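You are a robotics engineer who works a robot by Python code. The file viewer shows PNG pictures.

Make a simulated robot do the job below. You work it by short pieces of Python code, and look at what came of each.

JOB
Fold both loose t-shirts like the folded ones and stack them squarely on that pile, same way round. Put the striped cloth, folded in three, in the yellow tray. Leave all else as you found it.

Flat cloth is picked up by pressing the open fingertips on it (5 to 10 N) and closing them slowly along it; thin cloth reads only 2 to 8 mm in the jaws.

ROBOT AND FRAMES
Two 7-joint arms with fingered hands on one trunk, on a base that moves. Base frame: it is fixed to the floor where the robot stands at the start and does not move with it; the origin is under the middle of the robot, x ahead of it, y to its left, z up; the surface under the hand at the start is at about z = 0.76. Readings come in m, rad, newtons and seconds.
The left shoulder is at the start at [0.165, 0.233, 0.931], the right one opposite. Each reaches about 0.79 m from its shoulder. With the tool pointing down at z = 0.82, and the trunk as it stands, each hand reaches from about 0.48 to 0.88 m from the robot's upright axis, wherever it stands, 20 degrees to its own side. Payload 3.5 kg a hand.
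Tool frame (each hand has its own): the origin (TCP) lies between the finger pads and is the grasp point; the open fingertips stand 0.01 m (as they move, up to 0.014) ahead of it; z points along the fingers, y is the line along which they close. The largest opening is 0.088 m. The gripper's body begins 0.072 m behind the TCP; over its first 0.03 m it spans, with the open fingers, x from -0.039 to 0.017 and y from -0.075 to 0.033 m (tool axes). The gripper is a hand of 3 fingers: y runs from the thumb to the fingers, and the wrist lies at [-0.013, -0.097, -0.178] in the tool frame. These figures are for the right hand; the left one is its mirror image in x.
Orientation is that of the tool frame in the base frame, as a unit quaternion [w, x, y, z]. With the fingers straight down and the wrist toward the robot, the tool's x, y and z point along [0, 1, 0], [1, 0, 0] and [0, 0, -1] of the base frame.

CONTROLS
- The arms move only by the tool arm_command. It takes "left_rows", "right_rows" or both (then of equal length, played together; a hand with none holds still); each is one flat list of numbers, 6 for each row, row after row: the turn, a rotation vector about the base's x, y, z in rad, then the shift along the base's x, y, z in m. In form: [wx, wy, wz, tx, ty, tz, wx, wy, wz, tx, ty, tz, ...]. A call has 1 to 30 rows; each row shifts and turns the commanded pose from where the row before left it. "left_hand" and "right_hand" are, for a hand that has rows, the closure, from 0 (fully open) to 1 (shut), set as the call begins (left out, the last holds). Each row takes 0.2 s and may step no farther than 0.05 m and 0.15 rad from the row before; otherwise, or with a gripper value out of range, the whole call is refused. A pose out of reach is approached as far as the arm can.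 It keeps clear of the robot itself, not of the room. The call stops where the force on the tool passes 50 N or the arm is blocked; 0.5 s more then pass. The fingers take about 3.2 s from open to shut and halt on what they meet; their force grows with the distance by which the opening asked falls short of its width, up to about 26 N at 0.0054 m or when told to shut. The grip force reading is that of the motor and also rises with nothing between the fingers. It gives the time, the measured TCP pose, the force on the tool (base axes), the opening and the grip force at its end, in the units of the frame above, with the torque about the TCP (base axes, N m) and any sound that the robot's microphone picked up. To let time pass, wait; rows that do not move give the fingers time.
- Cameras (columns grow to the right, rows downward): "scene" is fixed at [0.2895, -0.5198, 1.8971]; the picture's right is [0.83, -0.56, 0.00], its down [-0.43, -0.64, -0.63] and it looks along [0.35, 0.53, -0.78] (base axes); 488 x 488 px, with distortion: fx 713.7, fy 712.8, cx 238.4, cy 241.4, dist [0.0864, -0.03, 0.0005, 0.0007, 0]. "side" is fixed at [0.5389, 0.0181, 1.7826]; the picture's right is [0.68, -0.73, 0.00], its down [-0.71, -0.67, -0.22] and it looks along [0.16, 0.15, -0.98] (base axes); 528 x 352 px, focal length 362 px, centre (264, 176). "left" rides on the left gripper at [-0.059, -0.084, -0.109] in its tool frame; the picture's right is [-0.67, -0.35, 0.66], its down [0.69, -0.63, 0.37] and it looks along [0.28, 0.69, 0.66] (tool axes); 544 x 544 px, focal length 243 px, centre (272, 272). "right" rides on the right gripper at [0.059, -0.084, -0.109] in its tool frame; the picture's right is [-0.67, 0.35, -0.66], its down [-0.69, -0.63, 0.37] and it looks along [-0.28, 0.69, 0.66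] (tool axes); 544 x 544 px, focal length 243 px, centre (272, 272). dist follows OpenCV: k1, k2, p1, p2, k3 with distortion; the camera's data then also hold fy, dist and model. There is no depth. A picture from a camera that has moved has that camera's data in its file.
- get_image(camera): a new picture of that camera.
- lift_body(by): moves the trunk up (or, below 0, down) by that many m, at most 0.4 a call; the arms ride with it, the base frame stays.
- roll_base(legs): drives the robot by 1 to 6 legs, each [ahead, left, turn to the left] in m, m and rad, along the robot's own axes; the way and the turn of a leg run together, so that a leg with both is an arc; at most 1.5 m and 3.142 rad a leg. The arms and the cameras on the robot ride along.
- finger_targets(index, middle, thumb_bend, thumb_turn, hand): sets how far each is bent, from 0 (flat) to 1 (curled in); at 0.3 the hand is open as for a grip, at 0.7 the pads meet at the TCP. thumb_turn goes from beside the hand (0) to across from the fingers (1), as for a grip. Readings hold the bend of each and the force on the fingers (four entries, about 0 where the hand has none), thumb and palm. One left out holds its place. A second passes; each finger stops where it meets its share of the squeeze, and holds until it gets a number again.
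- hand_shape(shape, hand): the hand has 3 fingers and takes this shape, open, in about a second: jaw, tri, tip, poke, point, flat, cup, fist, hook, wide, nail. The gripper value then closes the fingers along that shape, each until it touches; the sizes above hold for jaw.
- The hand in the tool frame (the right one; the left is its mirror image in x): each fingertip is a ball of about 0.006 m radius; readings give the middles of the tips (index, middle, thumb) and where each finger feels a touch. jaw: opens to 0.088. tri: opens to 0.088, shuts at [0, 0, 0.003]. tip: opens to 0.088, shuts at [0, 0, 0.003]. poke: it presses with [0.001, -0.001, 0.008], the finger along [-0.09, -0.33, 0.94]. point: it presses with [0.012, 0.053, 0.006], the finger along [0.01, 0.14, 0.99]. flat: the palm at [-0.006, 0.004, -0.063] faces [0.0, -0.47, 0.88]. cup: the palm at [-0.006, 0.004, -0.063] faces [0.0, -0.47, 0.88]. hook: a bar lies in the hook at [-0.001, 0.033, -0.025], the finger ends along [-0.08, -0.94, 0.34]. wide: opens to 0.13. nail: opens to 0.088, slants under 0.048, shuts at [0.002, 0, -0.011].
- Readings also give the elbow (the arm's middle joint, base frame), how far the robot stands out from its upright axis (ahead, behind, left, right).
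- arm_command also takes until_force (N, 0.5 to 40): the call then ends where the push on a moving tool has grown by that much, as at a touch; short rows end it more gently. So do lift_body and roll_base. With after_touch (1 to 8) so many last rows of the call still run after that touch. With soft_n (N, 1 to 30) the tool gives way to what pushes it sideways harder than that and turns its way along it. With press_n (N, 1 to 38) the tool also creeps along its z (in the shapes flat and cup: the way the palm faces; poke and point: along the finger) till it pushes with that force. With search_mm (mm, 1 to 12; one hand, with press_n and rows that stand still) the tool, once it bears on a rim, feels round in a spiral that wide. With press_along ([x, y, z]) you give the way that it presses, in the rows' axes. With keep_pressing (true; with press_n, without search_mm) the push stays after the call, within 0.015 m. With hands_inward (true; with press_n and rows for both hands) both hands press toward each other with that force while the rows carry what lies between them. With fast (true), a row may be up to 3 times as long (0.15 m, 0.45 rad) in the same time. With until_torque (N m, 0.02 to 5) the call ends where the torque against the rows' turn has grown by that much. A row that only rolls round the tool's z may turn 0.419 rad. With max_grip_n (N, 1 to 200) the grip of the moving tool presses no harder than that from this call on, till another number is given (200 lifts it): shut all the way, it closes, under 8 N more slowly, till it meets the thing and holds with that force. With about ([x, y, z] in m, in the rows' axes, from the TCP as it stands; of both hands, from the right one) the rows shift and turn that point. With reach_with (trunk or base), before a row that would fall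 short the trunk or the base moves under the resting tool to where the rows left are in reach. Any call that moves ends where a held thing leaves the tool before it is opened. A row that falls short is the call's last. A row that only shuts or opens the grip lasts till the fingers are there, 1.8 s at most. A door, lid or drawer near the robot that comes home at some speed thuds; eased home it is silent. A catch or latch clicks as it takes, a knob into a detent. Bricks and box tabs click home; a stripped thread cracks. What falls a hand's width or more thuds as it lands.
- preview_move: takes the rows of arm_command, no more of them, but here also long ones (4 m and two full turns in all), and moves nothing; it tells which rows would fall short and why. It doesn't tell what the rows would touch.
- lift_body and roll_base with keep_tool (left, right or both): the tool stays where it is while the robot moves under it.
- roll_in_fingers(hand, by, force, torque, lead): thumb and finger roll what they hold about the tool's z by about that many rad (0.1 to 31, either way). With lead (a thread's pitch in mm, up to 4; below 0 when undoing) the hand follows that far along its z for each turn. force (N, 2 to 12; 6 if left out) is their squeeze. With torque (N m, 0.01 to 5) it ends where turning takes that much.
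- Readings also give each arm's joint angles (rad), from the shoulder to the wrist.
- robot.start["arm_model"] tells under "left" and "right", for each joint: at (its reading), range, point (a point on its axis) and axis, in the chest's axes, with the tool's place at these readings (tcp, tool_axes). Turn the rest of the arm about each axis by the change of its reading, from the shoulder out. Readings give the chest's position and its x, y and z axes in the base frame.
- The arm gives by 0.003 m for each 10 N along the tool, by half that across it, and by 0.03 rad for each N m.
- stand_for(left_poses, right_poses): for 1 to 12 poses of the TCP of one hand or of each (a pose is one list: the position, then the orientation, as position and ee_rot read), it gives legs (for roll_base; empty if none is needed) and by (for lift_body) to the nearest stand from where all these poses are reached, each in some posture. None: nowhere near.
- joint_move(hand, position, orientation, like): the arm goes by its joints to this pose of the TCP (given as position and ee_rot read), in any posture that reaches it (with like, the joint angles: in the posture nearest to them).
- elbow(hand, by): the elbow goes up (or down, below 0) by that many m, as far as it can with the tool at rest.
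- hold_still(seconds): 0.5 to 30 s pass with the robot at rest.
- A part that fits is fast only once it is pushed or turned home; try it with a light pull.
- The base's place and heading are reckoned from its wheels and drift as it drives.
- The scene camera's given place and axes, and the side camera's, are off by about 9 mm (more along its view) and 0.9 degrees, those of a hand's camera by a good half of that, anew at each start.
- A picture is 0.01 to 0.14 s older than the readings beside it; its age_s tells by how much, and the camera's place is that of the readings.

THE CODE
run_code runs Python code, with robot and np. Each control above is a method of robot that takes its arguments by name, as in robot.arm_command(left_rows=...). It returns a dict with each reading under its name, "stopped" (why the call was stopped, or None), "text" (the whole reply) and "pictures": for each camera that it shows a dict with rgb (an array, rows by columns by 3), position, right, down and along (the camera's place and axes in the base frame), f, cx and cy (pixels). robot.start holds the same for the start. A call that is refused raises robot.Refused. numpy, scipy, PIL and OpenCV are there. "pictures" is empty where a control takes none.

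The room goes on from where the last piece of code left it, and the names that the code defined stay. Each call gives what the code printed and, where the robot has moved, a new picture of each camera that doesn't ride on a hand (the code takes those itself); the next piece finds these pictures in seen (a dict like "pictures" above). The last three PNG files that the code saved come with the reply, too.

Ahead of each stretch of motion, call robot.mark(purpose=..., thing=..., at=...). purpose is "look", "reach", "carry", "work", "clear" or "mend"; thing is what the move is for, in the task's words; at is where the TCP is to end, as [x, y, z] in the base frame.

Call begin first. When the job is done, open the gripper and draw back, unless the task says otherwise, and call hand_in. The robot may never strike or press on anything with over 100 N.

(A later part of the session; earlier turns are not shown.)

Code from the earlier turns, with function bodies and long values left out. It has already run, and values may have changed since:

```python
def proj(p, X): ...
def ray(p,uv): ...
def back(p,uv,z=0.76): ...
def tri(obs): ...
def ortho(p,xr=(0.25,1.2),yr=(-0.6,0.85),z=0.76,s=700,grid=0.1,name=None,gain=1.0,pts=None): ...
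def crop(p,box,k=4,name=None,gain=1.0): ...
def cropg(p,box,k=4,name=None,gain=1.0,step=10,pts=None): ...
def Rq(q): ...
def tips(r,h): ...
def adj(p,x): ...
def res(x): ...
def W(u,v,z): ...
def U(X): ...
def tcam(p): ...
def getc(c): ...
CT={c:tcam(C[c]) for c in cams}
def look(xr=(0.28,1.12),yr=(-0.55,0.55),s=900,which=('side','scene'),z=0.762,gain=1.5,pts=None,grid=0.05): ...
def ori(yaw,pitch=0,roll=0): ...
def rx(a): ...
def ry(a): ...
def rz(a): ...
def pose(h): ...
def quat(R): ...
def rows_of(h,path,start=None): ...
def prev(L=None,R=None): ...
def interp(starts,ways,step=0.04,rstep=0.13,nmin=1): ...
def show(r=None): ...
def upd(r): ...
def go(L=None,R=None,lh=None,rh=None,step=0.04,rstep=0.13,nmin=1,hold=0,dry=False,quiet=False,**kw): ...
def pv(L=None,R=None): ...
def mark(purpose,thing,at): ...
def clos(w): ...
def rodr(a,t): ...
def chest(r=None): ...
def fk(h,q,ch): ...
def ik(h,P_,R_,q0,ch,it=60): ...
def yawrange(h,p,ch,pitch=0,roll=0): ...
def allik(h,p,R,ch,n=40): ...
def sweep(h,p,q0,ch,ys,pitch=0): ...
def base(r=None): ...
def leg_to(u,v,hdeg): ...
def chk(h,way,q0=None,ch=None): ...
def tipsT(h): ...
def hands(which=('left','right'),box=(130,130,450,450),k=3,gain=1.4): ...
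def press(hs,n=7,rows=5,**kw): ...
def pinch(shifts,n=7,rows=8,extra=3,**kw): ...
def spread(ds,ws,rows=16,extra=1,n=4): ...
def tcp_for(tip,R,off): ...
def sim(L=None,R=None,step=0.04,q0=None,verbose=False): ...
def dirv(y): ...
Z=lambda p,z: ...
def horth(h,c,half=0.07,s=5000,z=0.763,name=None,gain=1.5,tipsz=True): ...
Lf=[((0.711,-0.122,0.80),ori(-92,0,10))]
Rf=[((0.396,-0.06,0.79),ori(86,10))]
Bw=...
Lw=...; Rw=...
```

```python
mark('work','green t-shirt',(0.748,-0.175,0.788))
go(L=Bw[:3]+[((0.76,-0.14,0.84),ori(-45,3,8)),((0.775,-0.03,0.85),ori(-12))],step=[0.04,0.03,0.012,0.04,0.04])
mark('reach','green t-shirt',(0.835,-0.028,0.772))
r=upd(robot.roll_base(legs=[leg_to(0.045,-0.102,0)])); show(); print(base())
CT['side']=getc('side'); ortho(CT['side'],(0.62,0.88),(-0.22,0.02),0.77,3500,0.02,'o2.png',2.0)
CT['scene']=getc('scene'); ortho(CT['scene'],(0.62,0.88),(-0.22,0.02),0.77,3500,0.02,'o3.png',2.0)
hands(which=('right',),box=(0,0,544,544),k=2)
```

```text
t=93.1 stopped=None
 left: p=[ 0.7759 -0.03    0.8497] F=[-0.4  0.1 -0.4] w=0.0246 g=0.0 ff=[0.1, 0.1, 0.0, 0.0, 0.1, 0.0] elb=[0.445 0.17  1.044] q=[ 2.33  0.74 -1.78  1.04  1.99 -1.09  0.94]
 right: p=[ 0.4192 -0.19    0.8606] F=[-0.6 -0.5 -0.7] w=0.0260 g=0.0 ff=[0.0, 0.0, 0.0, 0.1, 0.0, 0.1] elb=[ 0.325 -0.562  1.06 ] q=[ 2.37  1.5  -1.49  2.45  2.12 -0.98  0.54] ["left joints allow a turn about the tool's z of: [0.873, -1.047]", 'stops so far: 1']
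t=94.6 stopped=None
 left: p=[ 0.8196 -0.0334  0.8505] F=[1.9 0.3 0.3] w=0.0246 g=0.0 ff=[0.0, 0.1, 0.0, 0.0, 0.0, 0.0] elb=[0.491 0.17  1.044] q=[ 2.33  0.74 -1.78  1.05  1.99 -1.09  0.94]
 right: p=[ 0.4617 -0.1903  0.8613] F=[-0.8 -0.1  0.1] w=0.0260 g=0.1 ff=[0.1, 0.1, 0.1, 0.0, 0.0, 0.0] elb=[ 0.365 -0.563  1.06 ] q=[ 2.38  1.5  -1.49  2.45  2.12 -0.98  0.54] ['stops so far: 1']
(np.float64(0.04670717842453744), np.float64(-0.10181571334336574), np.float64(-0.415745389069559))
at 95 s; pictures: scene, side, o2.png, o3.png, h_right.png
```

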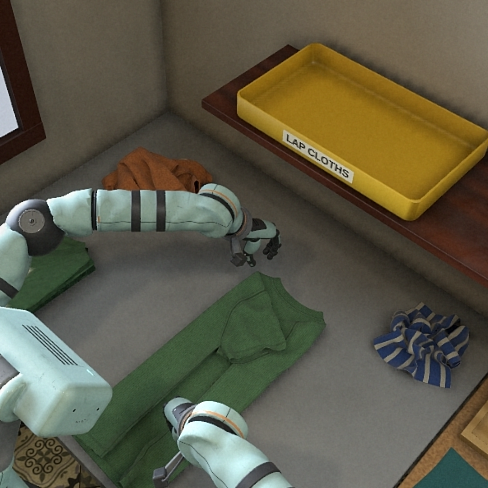

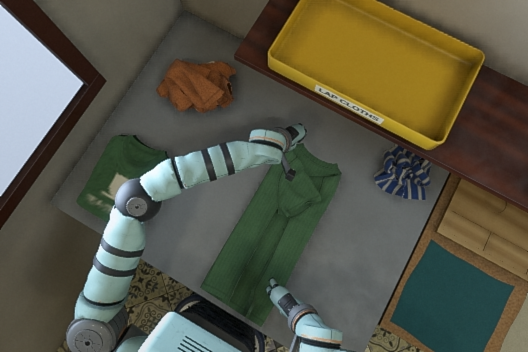

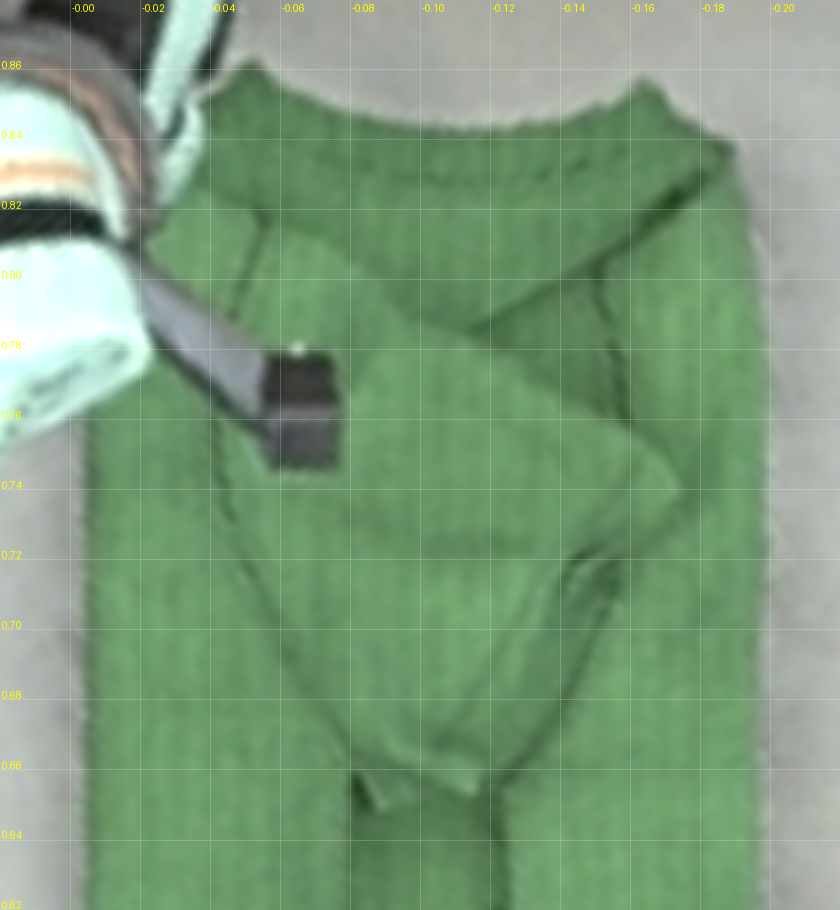

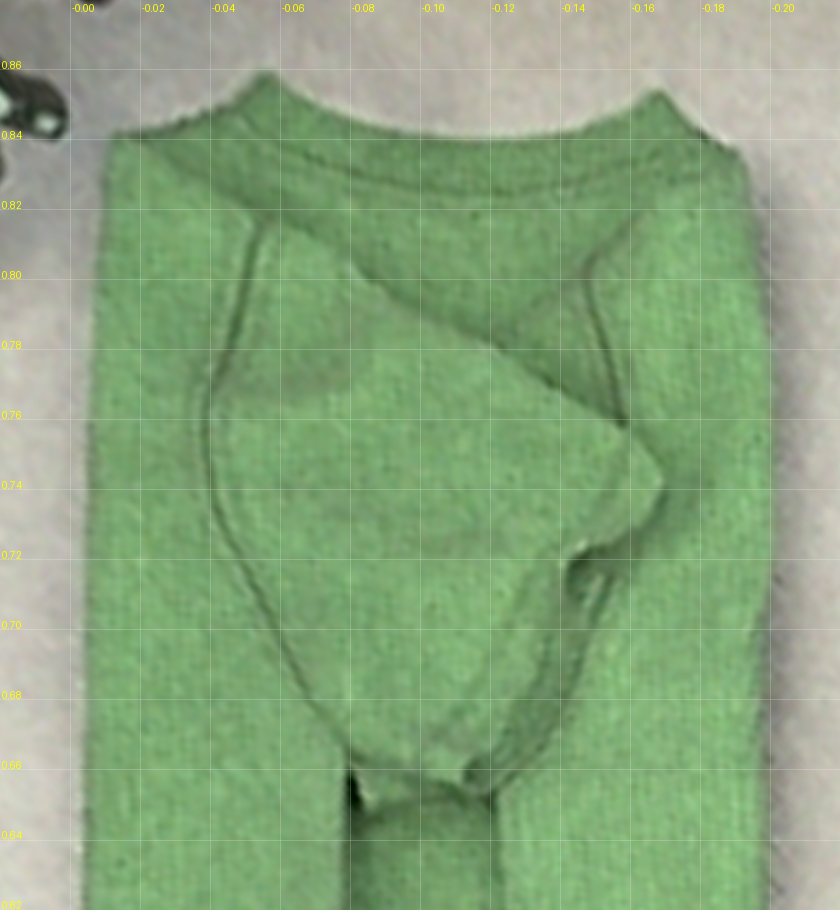

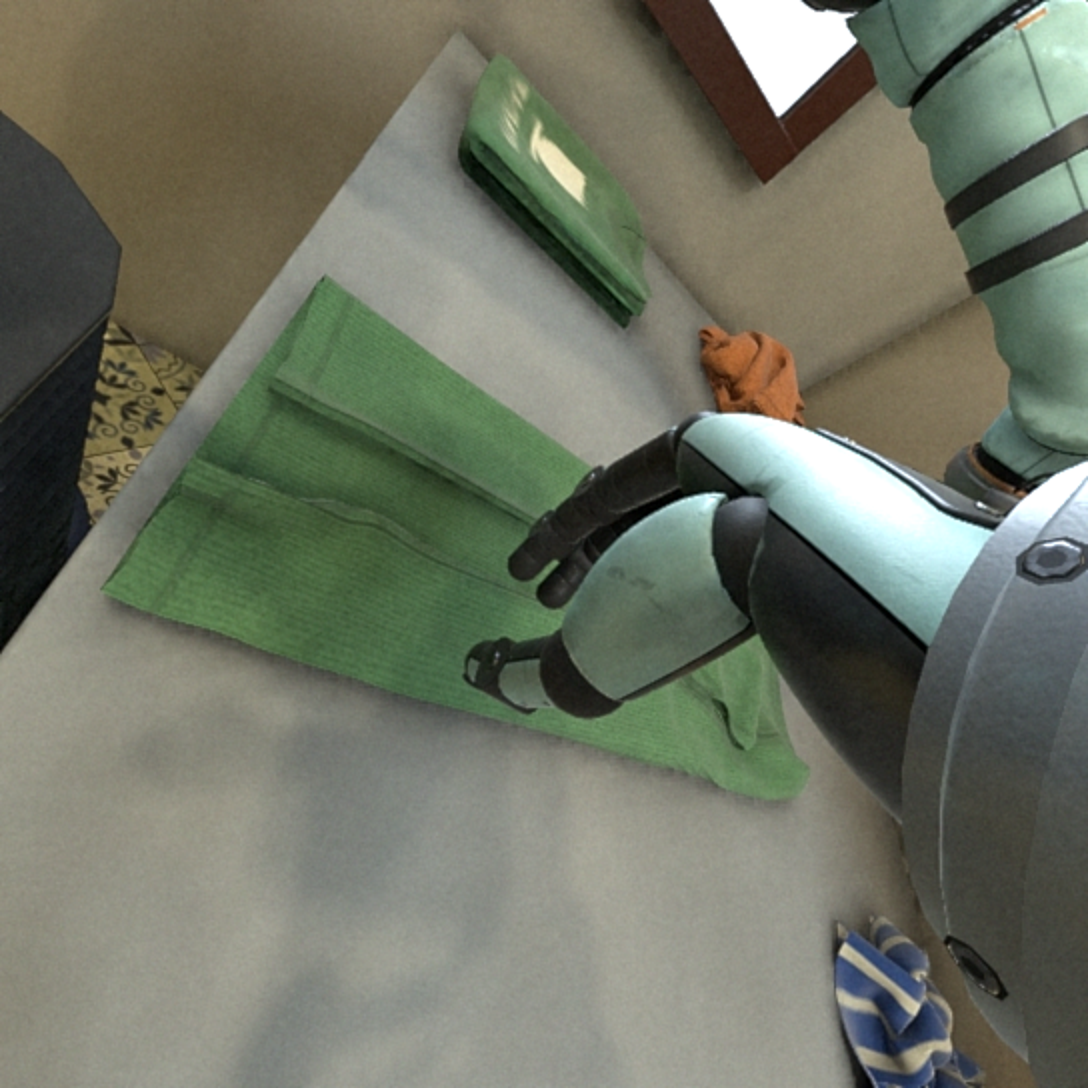

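```python
Lw=[((0.825,-0.03,0.84),ori(-12)),((0.832,-0.028,0.815),ori(-12)),((0.833,-0.028,0.782),ori(-12))]
Rw=[((0.72,-0.19,0.86),ori(25)),((0.829,-0.177,0.815),ori(12)),((0.831,-0.177,0.782),ori(12))]
sim(Lw,Rw)
go(L=Lw,R=Rw)
horth('left',pose('left')[0]); horth('right',pose('right')[0])
print(tipsT('left'),tipsT('right'))
```

```text
left: maxerr 0.000 elbow zmin 1.003 v[0.16,0.17] end [0.5  0.16 1.  ] wrist zmin 0.96 zmax 1.03 umax 0.74 vmax 0.00 qend [ 2.2   0.69 -1.81  0.98  1.9  -0.95  0.9 ] q4[0.97,1.02]
 right: maxerr 0.000 elbow zmin 0.994 v[-0.55,-0.37] end [ 0.5  -0.37  0.99] wrist zmin 0.96 zmax 1.04 umax 0.74 vmax -0.21 qend [ 2.17  0.68 -1.72  0.97  1.84 -1.01  0.92] q4[0.97,2.35]
11 rows: every row is in reach
t=97.2 stopped=None
 left: p=[ 0.834  -0.028   0.7809] F=[-0.2  0.1  0.4] w=0.0246 g=0.1 ff=[0.1, 0.0, 0.1, 0.1, 0.0, 0.0] elb=[0.502 0.167 1.007] q=[ 2.22  0.71 -1.8   1.02  1.88 -0.96  0.92]
 right: p=[ 0.8317 -0.1761  0.7812] F=[-1.9 -0.4  0.2] w=0.0260 g=0.1 ff=[0.0, 0.0, 0.1, 0.1, 0.0, 0.1] elb=[ 0.502 -0.374  1.   ] q=[ 2.19  0.7  -1.73  1.02  1.84 -1.01  0.95] ["left joints allow a turn about the tool's z of: [0.698, -0.873]", "right joints allow a turn about the tool's z of: [0.873, -0.698]", 'stops so far: 1']
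[[ 0.8503 -0.0372  0.778 ]
 [ 0.8538 -0.0229  0.7781]
 [ 0.8155 -0.0236  0.7793]] [[ 0.8482 -0.1672  0.7785]
 [ 0.8515 -0.1817  0.778 ]
 [ 0.8135 -0.18    0.7791]]
at 97 s; pictures: scene, side, h_left.png, h_right.png
```

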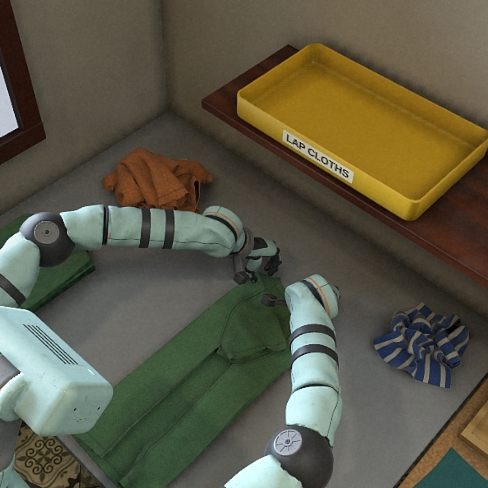

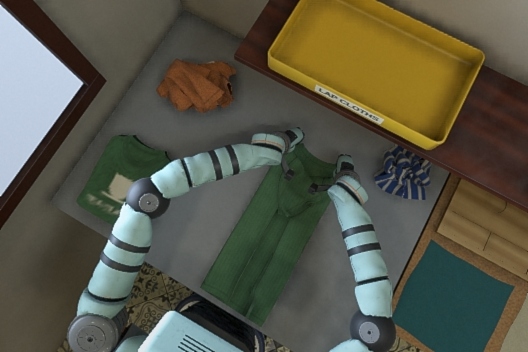

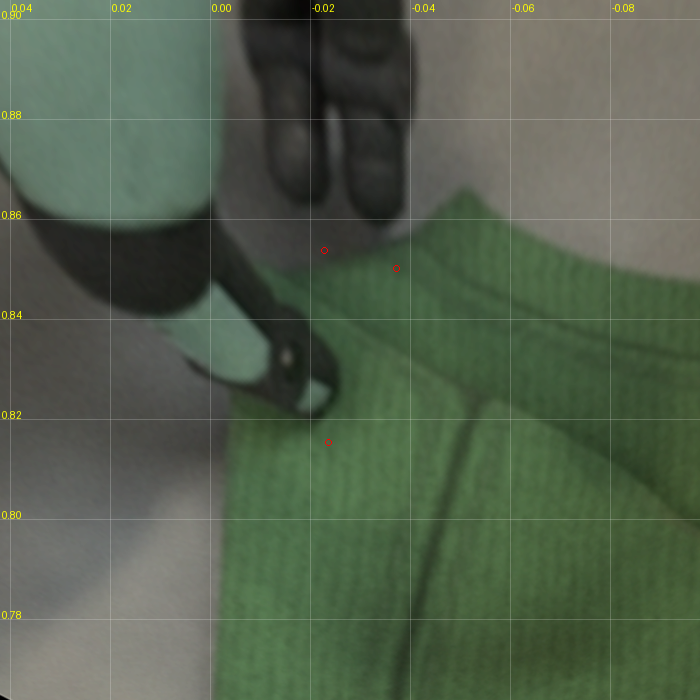

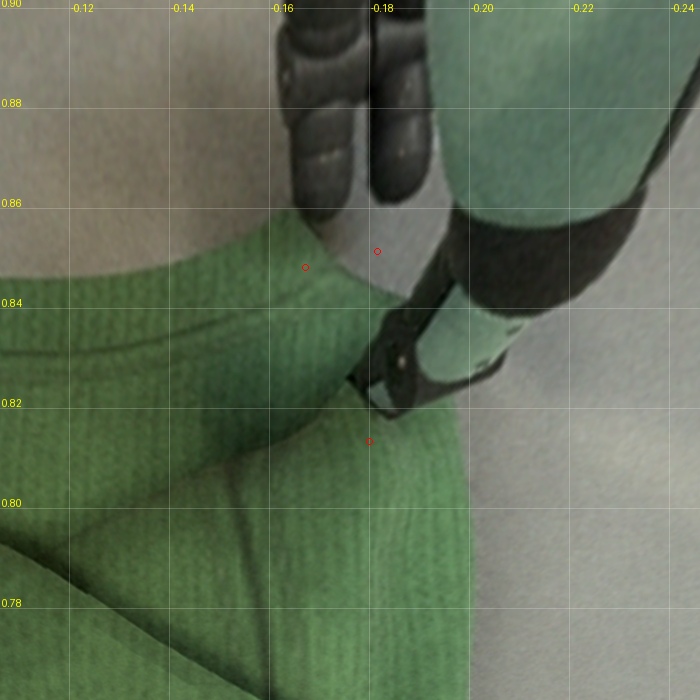

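```python
pl,Rl=pose('left'); pr,Rr=pose('right')
go(L=[(Z(pl+[0.004,0,0],0.7715),Rl)],R=[(Z(pr+[0.002,-0.002,0],0.7715),Rr)],press_n=7,press_along=[0,0,-1],hold=3)
pinch({'left':-dirv(-12)*0.010,'right':-dirv(12)*0.010},rows=4,extra=3)
print(tipsT('left'),tipsT('right'))
hands(box=(180,200,420,440),k=4)
look(xr=(0.3,0.95),yr=(-0.45,0.25),s=1200,which=('side',))
```

```text
t=98.6 stopped=None
 left: p=[ 0.8362 -0.0279  0.7724] F=[-2.2 -0.4 10.3] w=0.0240 g=0.0 ff=[0.1, 0.1, 0.0, 0.1, 0.1, 0.1] elb=[0.504 0.162 0.998] q=[ 2.19  0.68 -1.79  0.97  1.88 -0.96  0.91]
 right: p=[ 0.8327 -0.1783  0.7703] F=[-2.2  0.2  7.2] w=0.0187 g=2.7 ff=[0.0, 0.0, 0.0, 0.0, 0.0, 0.0] elb=[ 0.503 -0.372  0.991] q=[ 2.16  0.69 -1.72  0.99  1.82 -0.99  0.93] ["left joints allow a turn about the tool's z of: [0.698, -0.873]", "right joints allow a turn about the tool's z of: [0.873, -0.698]", 'stops so far: 1']
t=99.9 stopped=stopped in row 4 (right hand): the held thing left the tool; the commanded pose is now the measured one
 left: p=[ 0.8305 -0.0265  0.7738] F=[ 1.1 -0.1  2.6] w=0.0000 g=0.1 ff=[0.1, 0.0, 0.1, 0.0, 0.0, 0.1] elb=[0.502 0.17  1.004] q=[ 2.21  0.72 -1.8   1.04  1.86 -0.96  0.96]
 right: p=[ 0.8278 -0.1797  0.7717] F=[-1.1 -1.2  5.8] w=0.0000 g=0.2 ff=[0.1, 0.1, 0.1, 0.0, 0.0, 0.0] elb=[ 0.501 -0.38   0.996] q=[ 2.17  0.72 -1.73  1.05  1.8  -0.99  0.97] ["left joints allow a turn about the tool's z of: [0.873, -1.047]", "right joints allow a turn about the tool's z of: [1.047, -0.873]", 'stops so far: 1', 'stopped in row 4 (right hand): the held thing left the tool; the commanded pose is now the measured one']
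[[ 0.8304 -0.0322  0.7708]
 [ 0.8368 -0.0181  0.7692]
 [ 0.826  -0.0251  0.7713]] [[ 0.8331 -0.174   0.7675]
 [ 0.8352 -0.1873  0.7688]
 [ 0.8273 -0.1816  0.7705]]
at 100 s; pictures: scene, side, h_left.png, h_right.png, o_side.png
```

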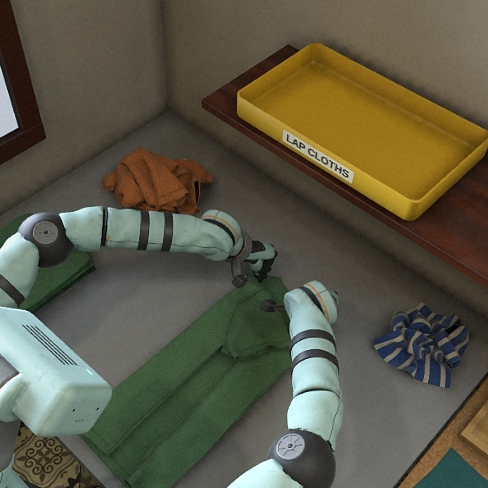

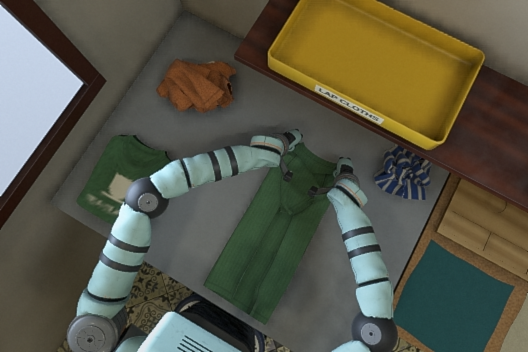

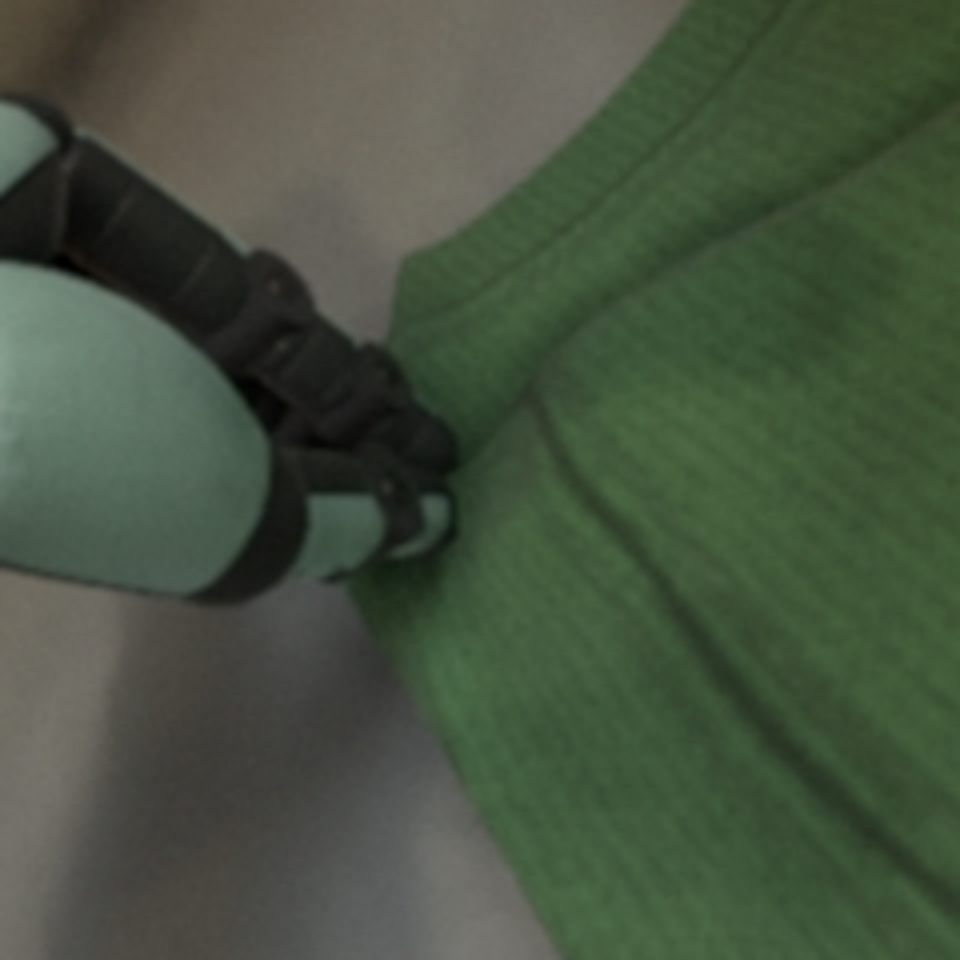

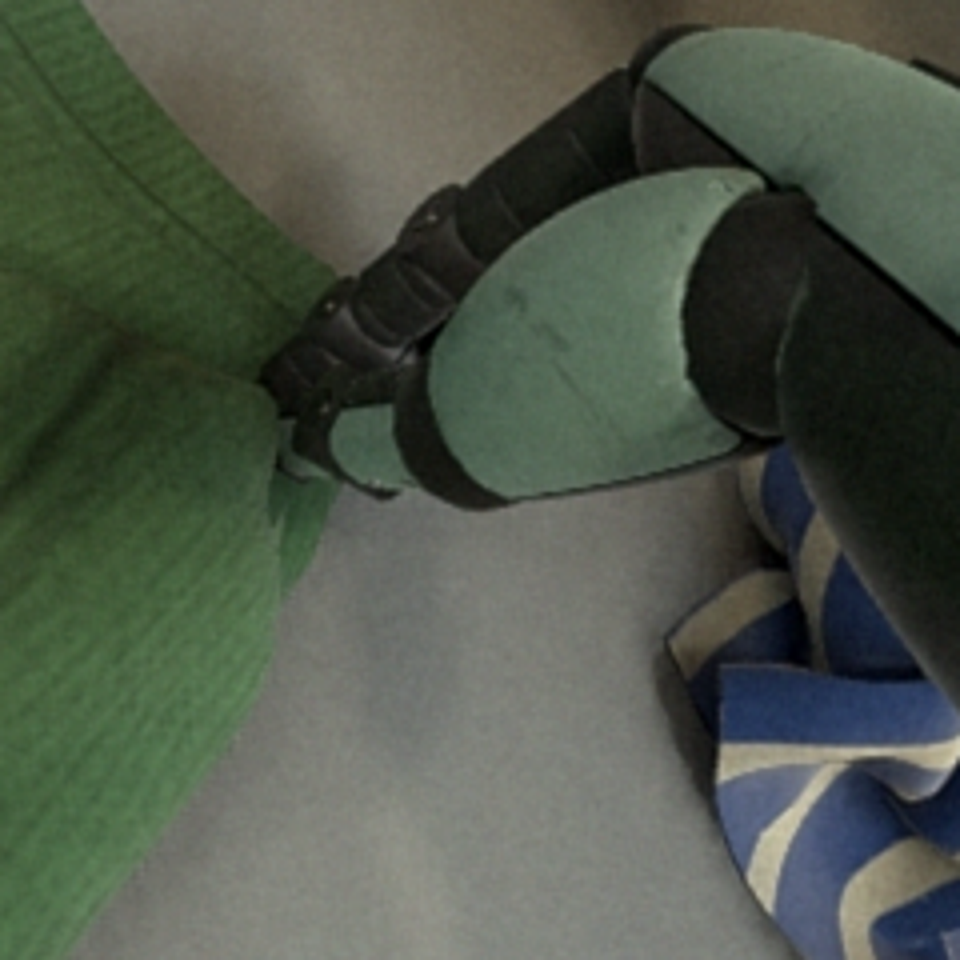

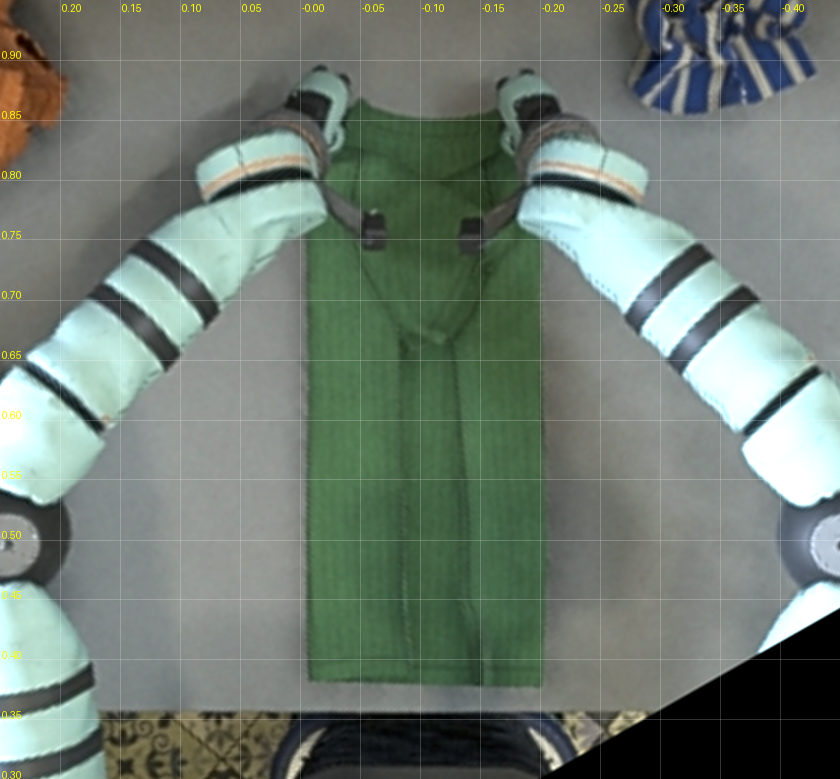

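```python
mark('mend','green t-shirt',(0.836,-0.028,0.772))
pl,Rl=pose('left'); pr,Rr=pose('right')
go(L=[(Z(pl,0.786),ori(-12,-2)),((0.839,-0.03,0.786),ori(-12,-5))],R=[(Z(pr,0.788),ori(12,-2)),((0.837,-0.178,0.786),ori(12,-5))],step=[0.02,0.003],lh=clos(0.028),rh=clos(0.028),hold=1)
horth('left',pose('left')[0]); horth('right',pose('right')[0])
print(tipsT('left'),tipsT('right'))
```

```text
t=102.6 stopped=None
 left: p=[ 0.8398 -0.0304  0.7845] F=[-0.4 -0.   0.2] w=0.0268 g=0.1 ff=[0.0, 0.0, 0.0, 0.1, 0.0, 0.1] elb=[0.507 0.142 0.994] q=[ 2.18  0.61 -1.72  0.81  2.03 -1.12  0.8 ]
 right: p=[ 0.8371 -0.1788  0.7828] F=[-2.3  1.   0.2] w=0.0266 g=0.0 ff=[0.0, 0.0, 0.0, 0.0, 0.0, 0.1] elb=[ 0.505 -0.353  0.989] q=[ 2.16  0.62 -1.66  0.83  1.97 -1.14  0.82] ["left joints allow a turn about the tool's z of: [0.524, -0.698]", "right joints allow a turn about the tool's z of: [0.698, -0.524]", 'stops so far: 1']
[[ 0.8564 -0.0402  0.7803]
 [ 0.8608 -0.0255  0.7805]
 [ 0.8193 -0.0269  0.7836]] [[ 0.8546 -0.1705  0.7785]
 [ 0.8586 -0.1852  0.7769]
 [ 0.8165 -0.1832  0.7819]]
at 103 s; pictures: scene, side, h_left.png, h_right.png
```

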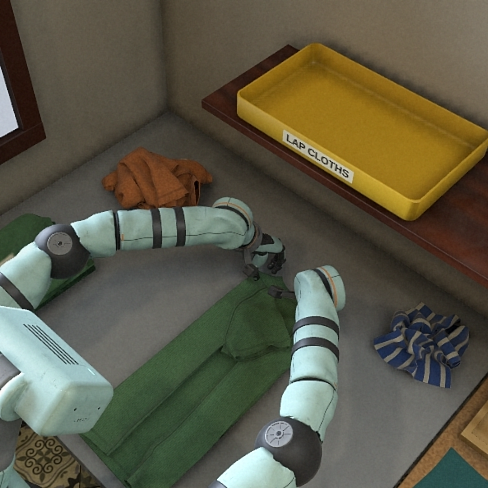

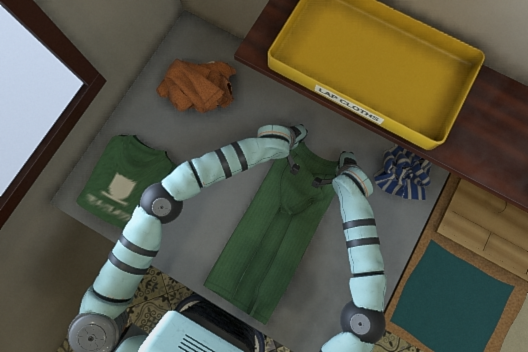

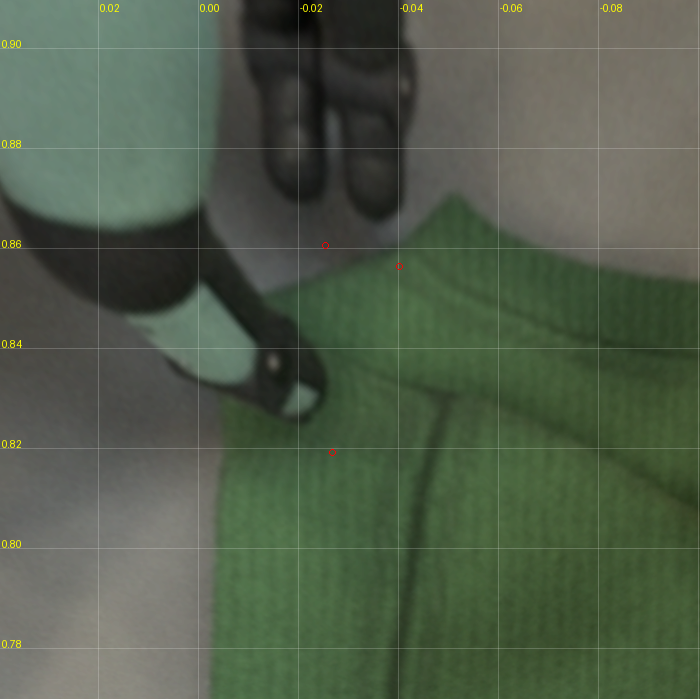

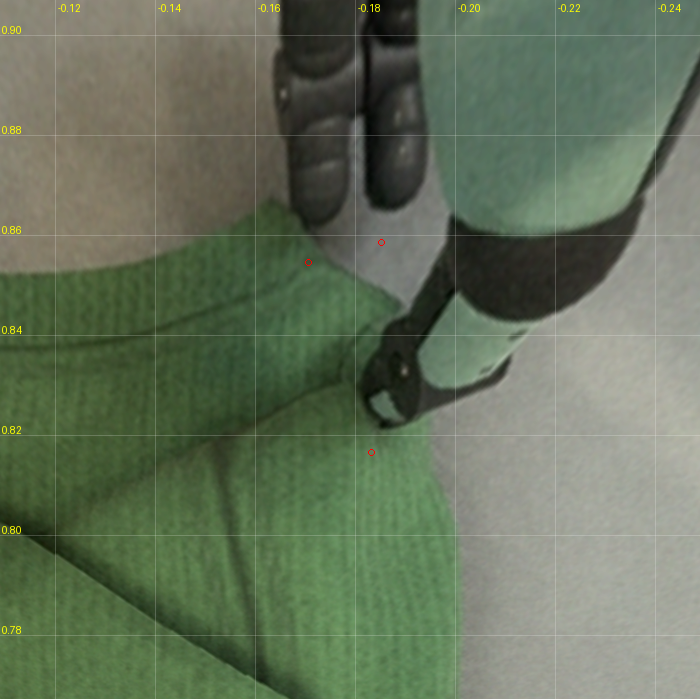

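```python
pl,Rl=pose('left'); pr,Rr=pose('right')
go(L=[(Z(pl,0.772),Rl)],R=[(Z(pr,0.772),Rr)],press_n=7,press_along=[0,0,-1],hold=3)
print(tipsT('left'),tipsT('right'))
pinch({'left':-dirv(-12)*0.012,'right':-dirv(12)*0.012},rows=5,extra=3)
print(tipsT('left'),tipsT('right'))
hands(box=(180,200,420,440),k=4)
```

```text
t=103.9 stopped=None
 left: p=[ 0.8391 -0.031   0.772 ] F=[ 0.  -0.8 10.7] w=0.0275 g=0.0 ff=[0.0, 0.0, 0.0, 0.0, 0.1, 0.1] elb=[0.509 0.141 0.986] q=[ 2.16  0.61 -1.72  0.8   2.   -1.09  0.8 ]
 right: p=[ 0.8364 -0.1787  0.7721] F=[0.3 1.  8.4] w=0.0275 g=0.1 ff=[0.0, 0.1, 0.1, 0.0, 0.0, 0.1] elb=[ 0.506 -0.353  0.981] q=[ 2.14  0.62 -1.66  0.83  1.94 -1.11  0.81] ["left joints allow a turn about the tool's z of: [0.524, -0.698]", "right joints allow a turn about the tool's z of: [0.698, -0.524]", 'stops so far: 1']
[[ 0.8561 -0.0398  0.7672]
 [ 0.8601 -0.0261  0.7681]
 [ 0.8193 -0.0269  0.7716]] [[ 0.8531 -0.1698  0.7676]
 [ 0.8579 -0.185   0.7663]
 [ 0.8158 -0.183   0.771 ]]
t=105.7 stopped=None
 left: p=[ 0.8276 -0.0277  0.7725] F=[ 0.8 -0.3  7. ] w=0.0000 g=25.8 ff=[0.0, 0.0, 0.0, 0.0, 0.0, 0.0] elb=[0.506 0.157 0.995] q=[ 2.18  0.67 -1.74  0.93  1.97 -1.08  0.87]
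 right: p=[ 0.8247 -0.1807  0.7724] F=[-0.3  0.7  5.7] w=0.0000 g=25.7 ff=[0.0, 0.0, 0.1, 0.1, 0.0, 0.0] elb=[ 0.504 -0.368  0.989] q=[ 2.15  0.68 -1.67  0.94  1.92 -1.11  0.89] ["left joints allow a turn about the tool's z of: [0.698, -0.873]", "right joints allow a turn about the tool's z of: [0.873, -0.698]", 'stops so far: 1']
[[ 0.8294 -0.0338  0.7679]
 [ 0.831  -0.0203  0.7686]
 [ 0.8174 -0.0256  0.7706]] [[ 0.825  -0.1742  0.7693]
 [ 0.8283 -0.1873  0.7696]
 [ 0.8184 -0.1809  0.7702]]
at 106 s; pictures: scene, side, h_left.png, h_right.png
```

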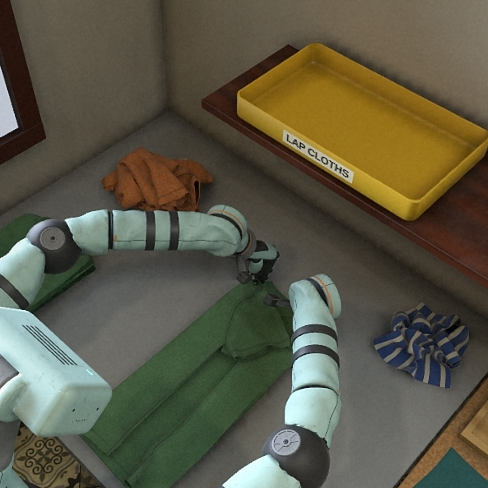

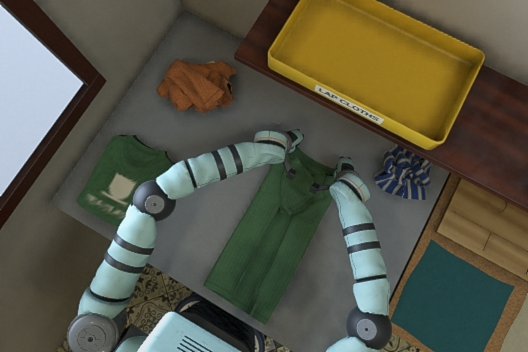

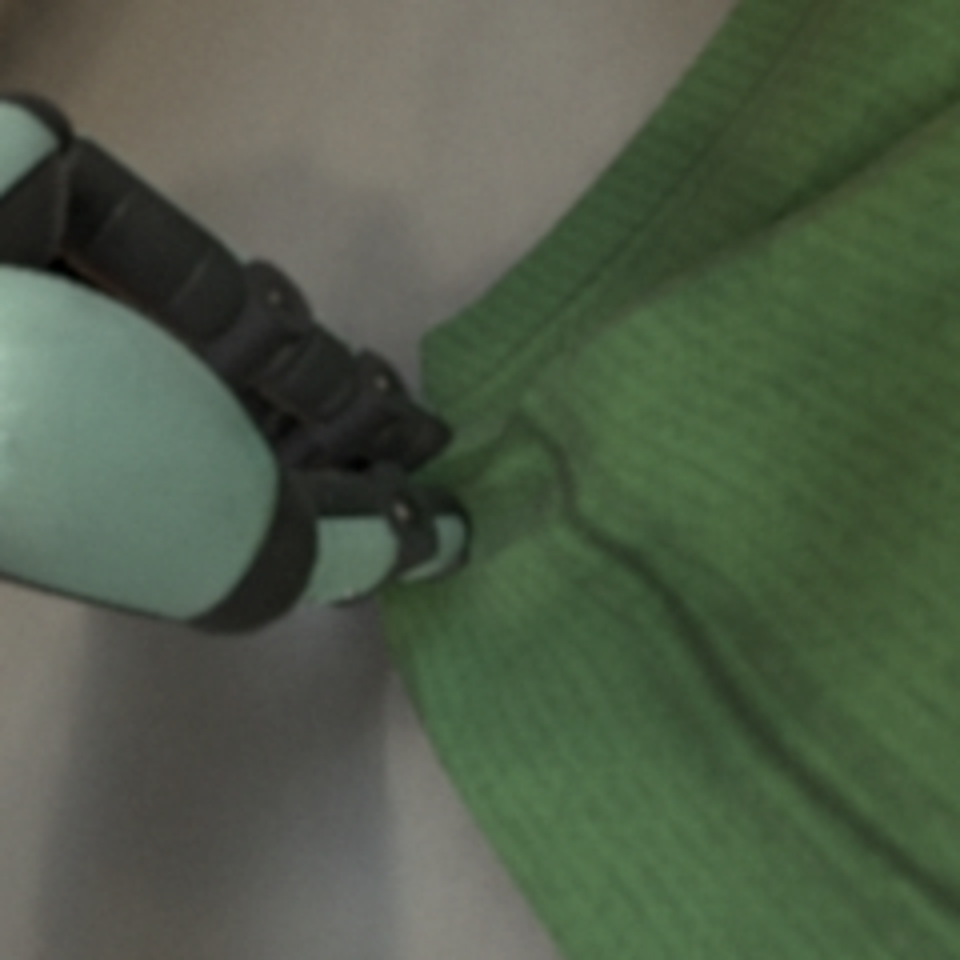

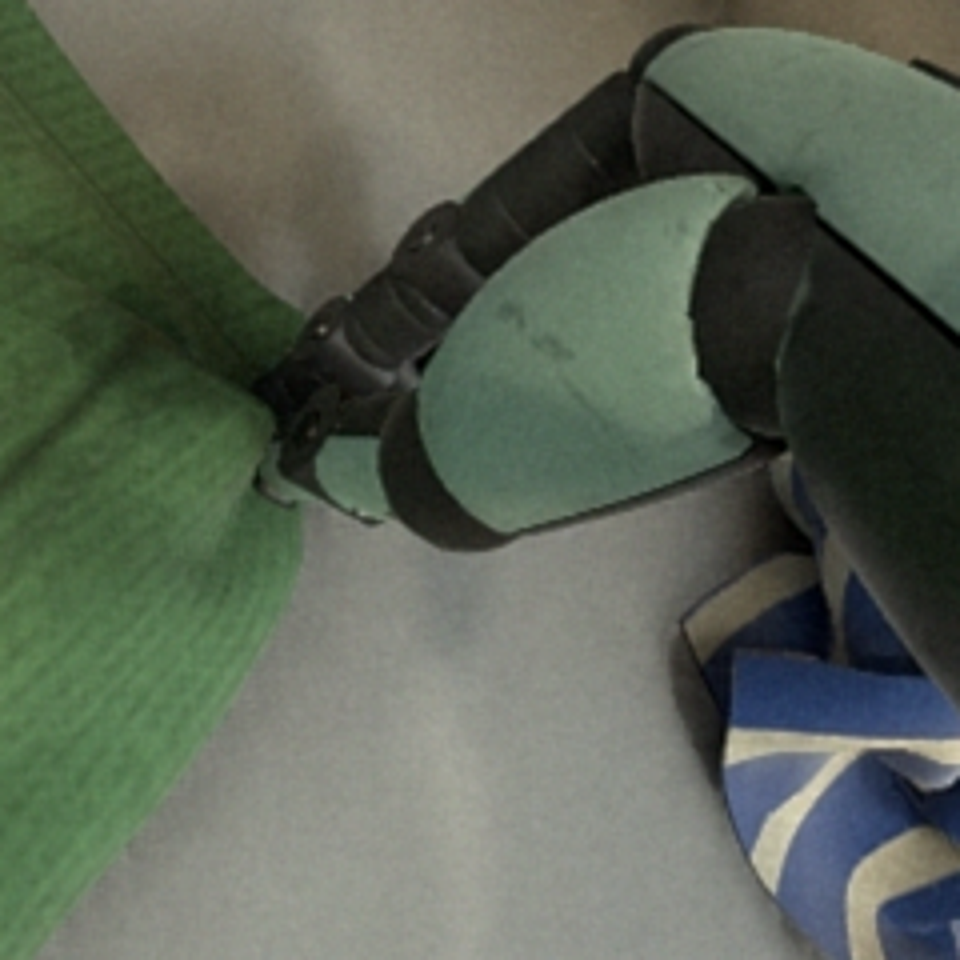

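```python
mark('work','green t-shirt',(0.40,-0.028,0.795))
Lw=[((0.805,-0.028,0.812),ori(-12,0)),((0.73,-0.027,0.90),ori(-15,8))]
Rw=[((0.802,-0.181,0.812),ori(12,0)),((0.727,-0.181,0.90),ori(15,8))]
go(L=Lw,R=Rw,step=0.03)
hands(box=(0,60,544,544),k=2)
```

```text
t=108.2 stopped=None
 left: p=[ 0.729  -0.027   0.8974] F=[-0.5  0.1 -0.2] w=0.0000 g=26.1 ff=[0.1, 0.0, 0.1, 0.0, 0.0, 0.1] elb=[0.441 0.247 1.094] q=[ 2.52  1.06 -1.81  1.69  1.71 -1.07  1.34]
 right: p=[ 0.7265 -0.1809  0.8978] F=[-1.5  1.  -0.4] w=0.0000 g=25.5 ff=[0.0, 0.0, 0.0, 0.1, 0.0, 0.0] elb=[ 0.442 -0.46   1.083] q=[ 2.46  1.07 -1.72  1.69  1.7  -1.12  1.34] ["left joints allow a turn about the tool's z of: [1.92, -1.745]", "right joints allow a turn about the tool's z of: [1.745, -1.92]", 'stops so far: 1']
at 108 s; pictures: scene, side, h_left.png, h_right.png
```

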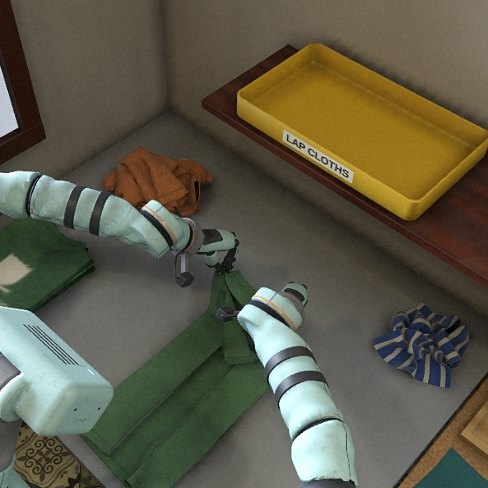

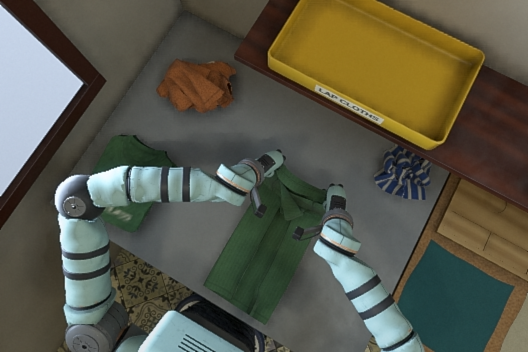

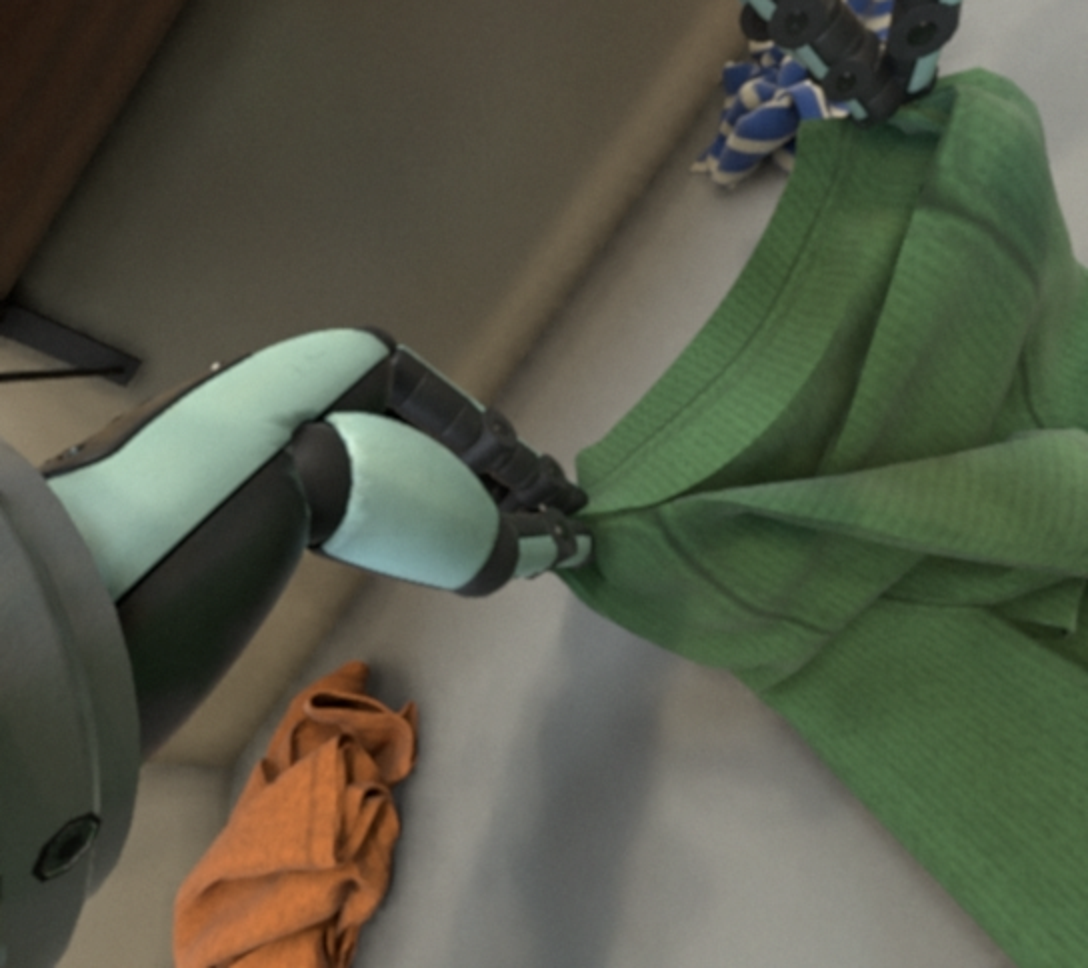

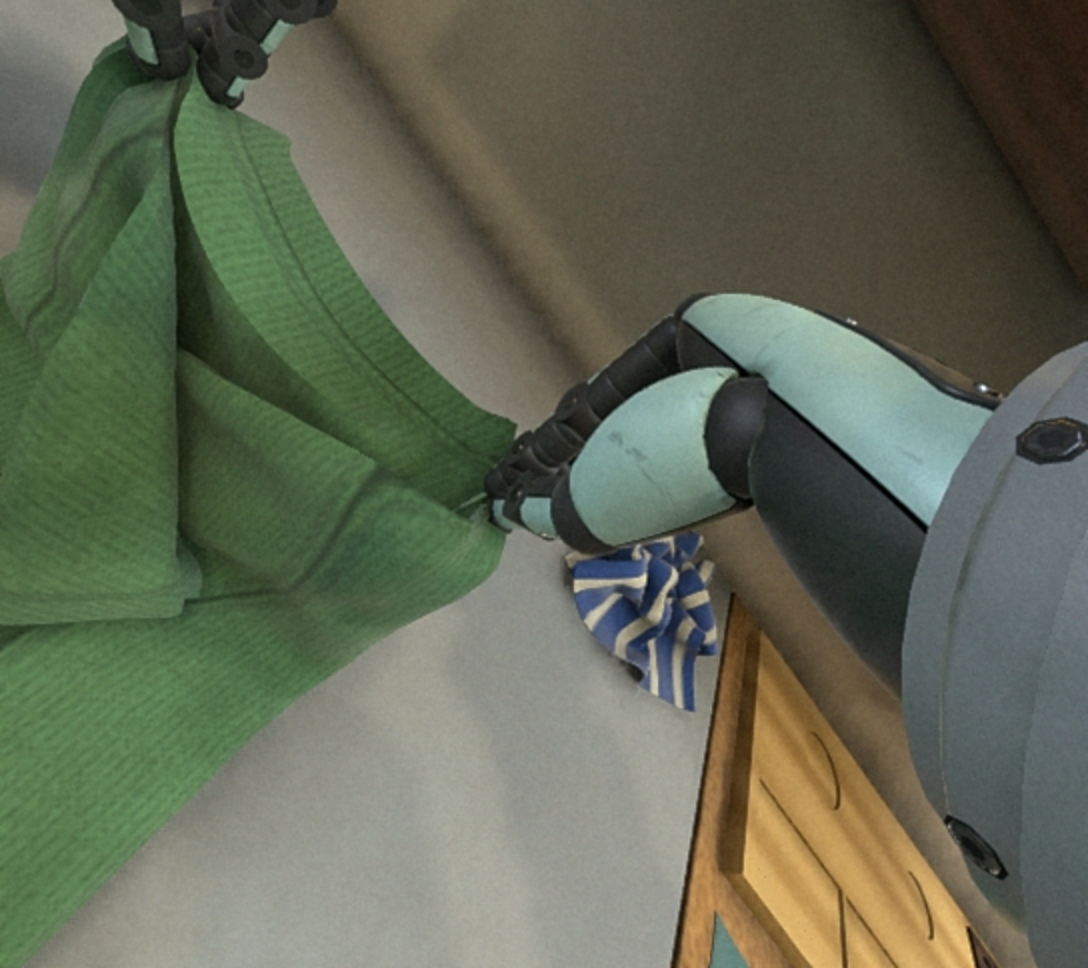

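```python
Lw=[((0.625,-0.027,0.968),ori(-18,14))]
Rw=[((0.622,-0.181,0.968),ori(18,14))]
go(L=Lw,R=Rw,step=0.03,quiet=True)
r=upd(robot.roll_base(legs=[leg_to(-0.11,-0.104,0)],keep_tool='both')); show(); print(base())
hands(box=(0,60,544,544),k=2)
```

```text
t=114.0 stopped=None
 left: p=[ 0.6266 -0.026   0.9682] F=[-0.1 -0.9  0.9] w=0.0000 g=25.7 ff=[0.0, 0.1, 0.0, 0.0, 0.0, 0.0] elb=[0.298 0.235 1.082] q=[ 2.43  1.   -1.59  1.4   1.78 -1.11  1.04]
 right: p=[ 0.6238 -0.1795  0.9682] F=[-0.9  0.5  1.2] w=0.0000 g=3.3 ff=[0.0, 0.0, 0.0, 0.1, 0.1, 0.0] elb=[ 0.298 -0.443  1.083] q=[ 2.44  1.01 -1.59  1.42  1.77 -1.11  1.06] ['stops so far: 1']
(np.float64(-0.11238387409317649), np.float64(-0.1038049365098262), np.float64(0.3290997446005103))
at 114 s; pictures: scene, side, h_left.png, h_right.png
```

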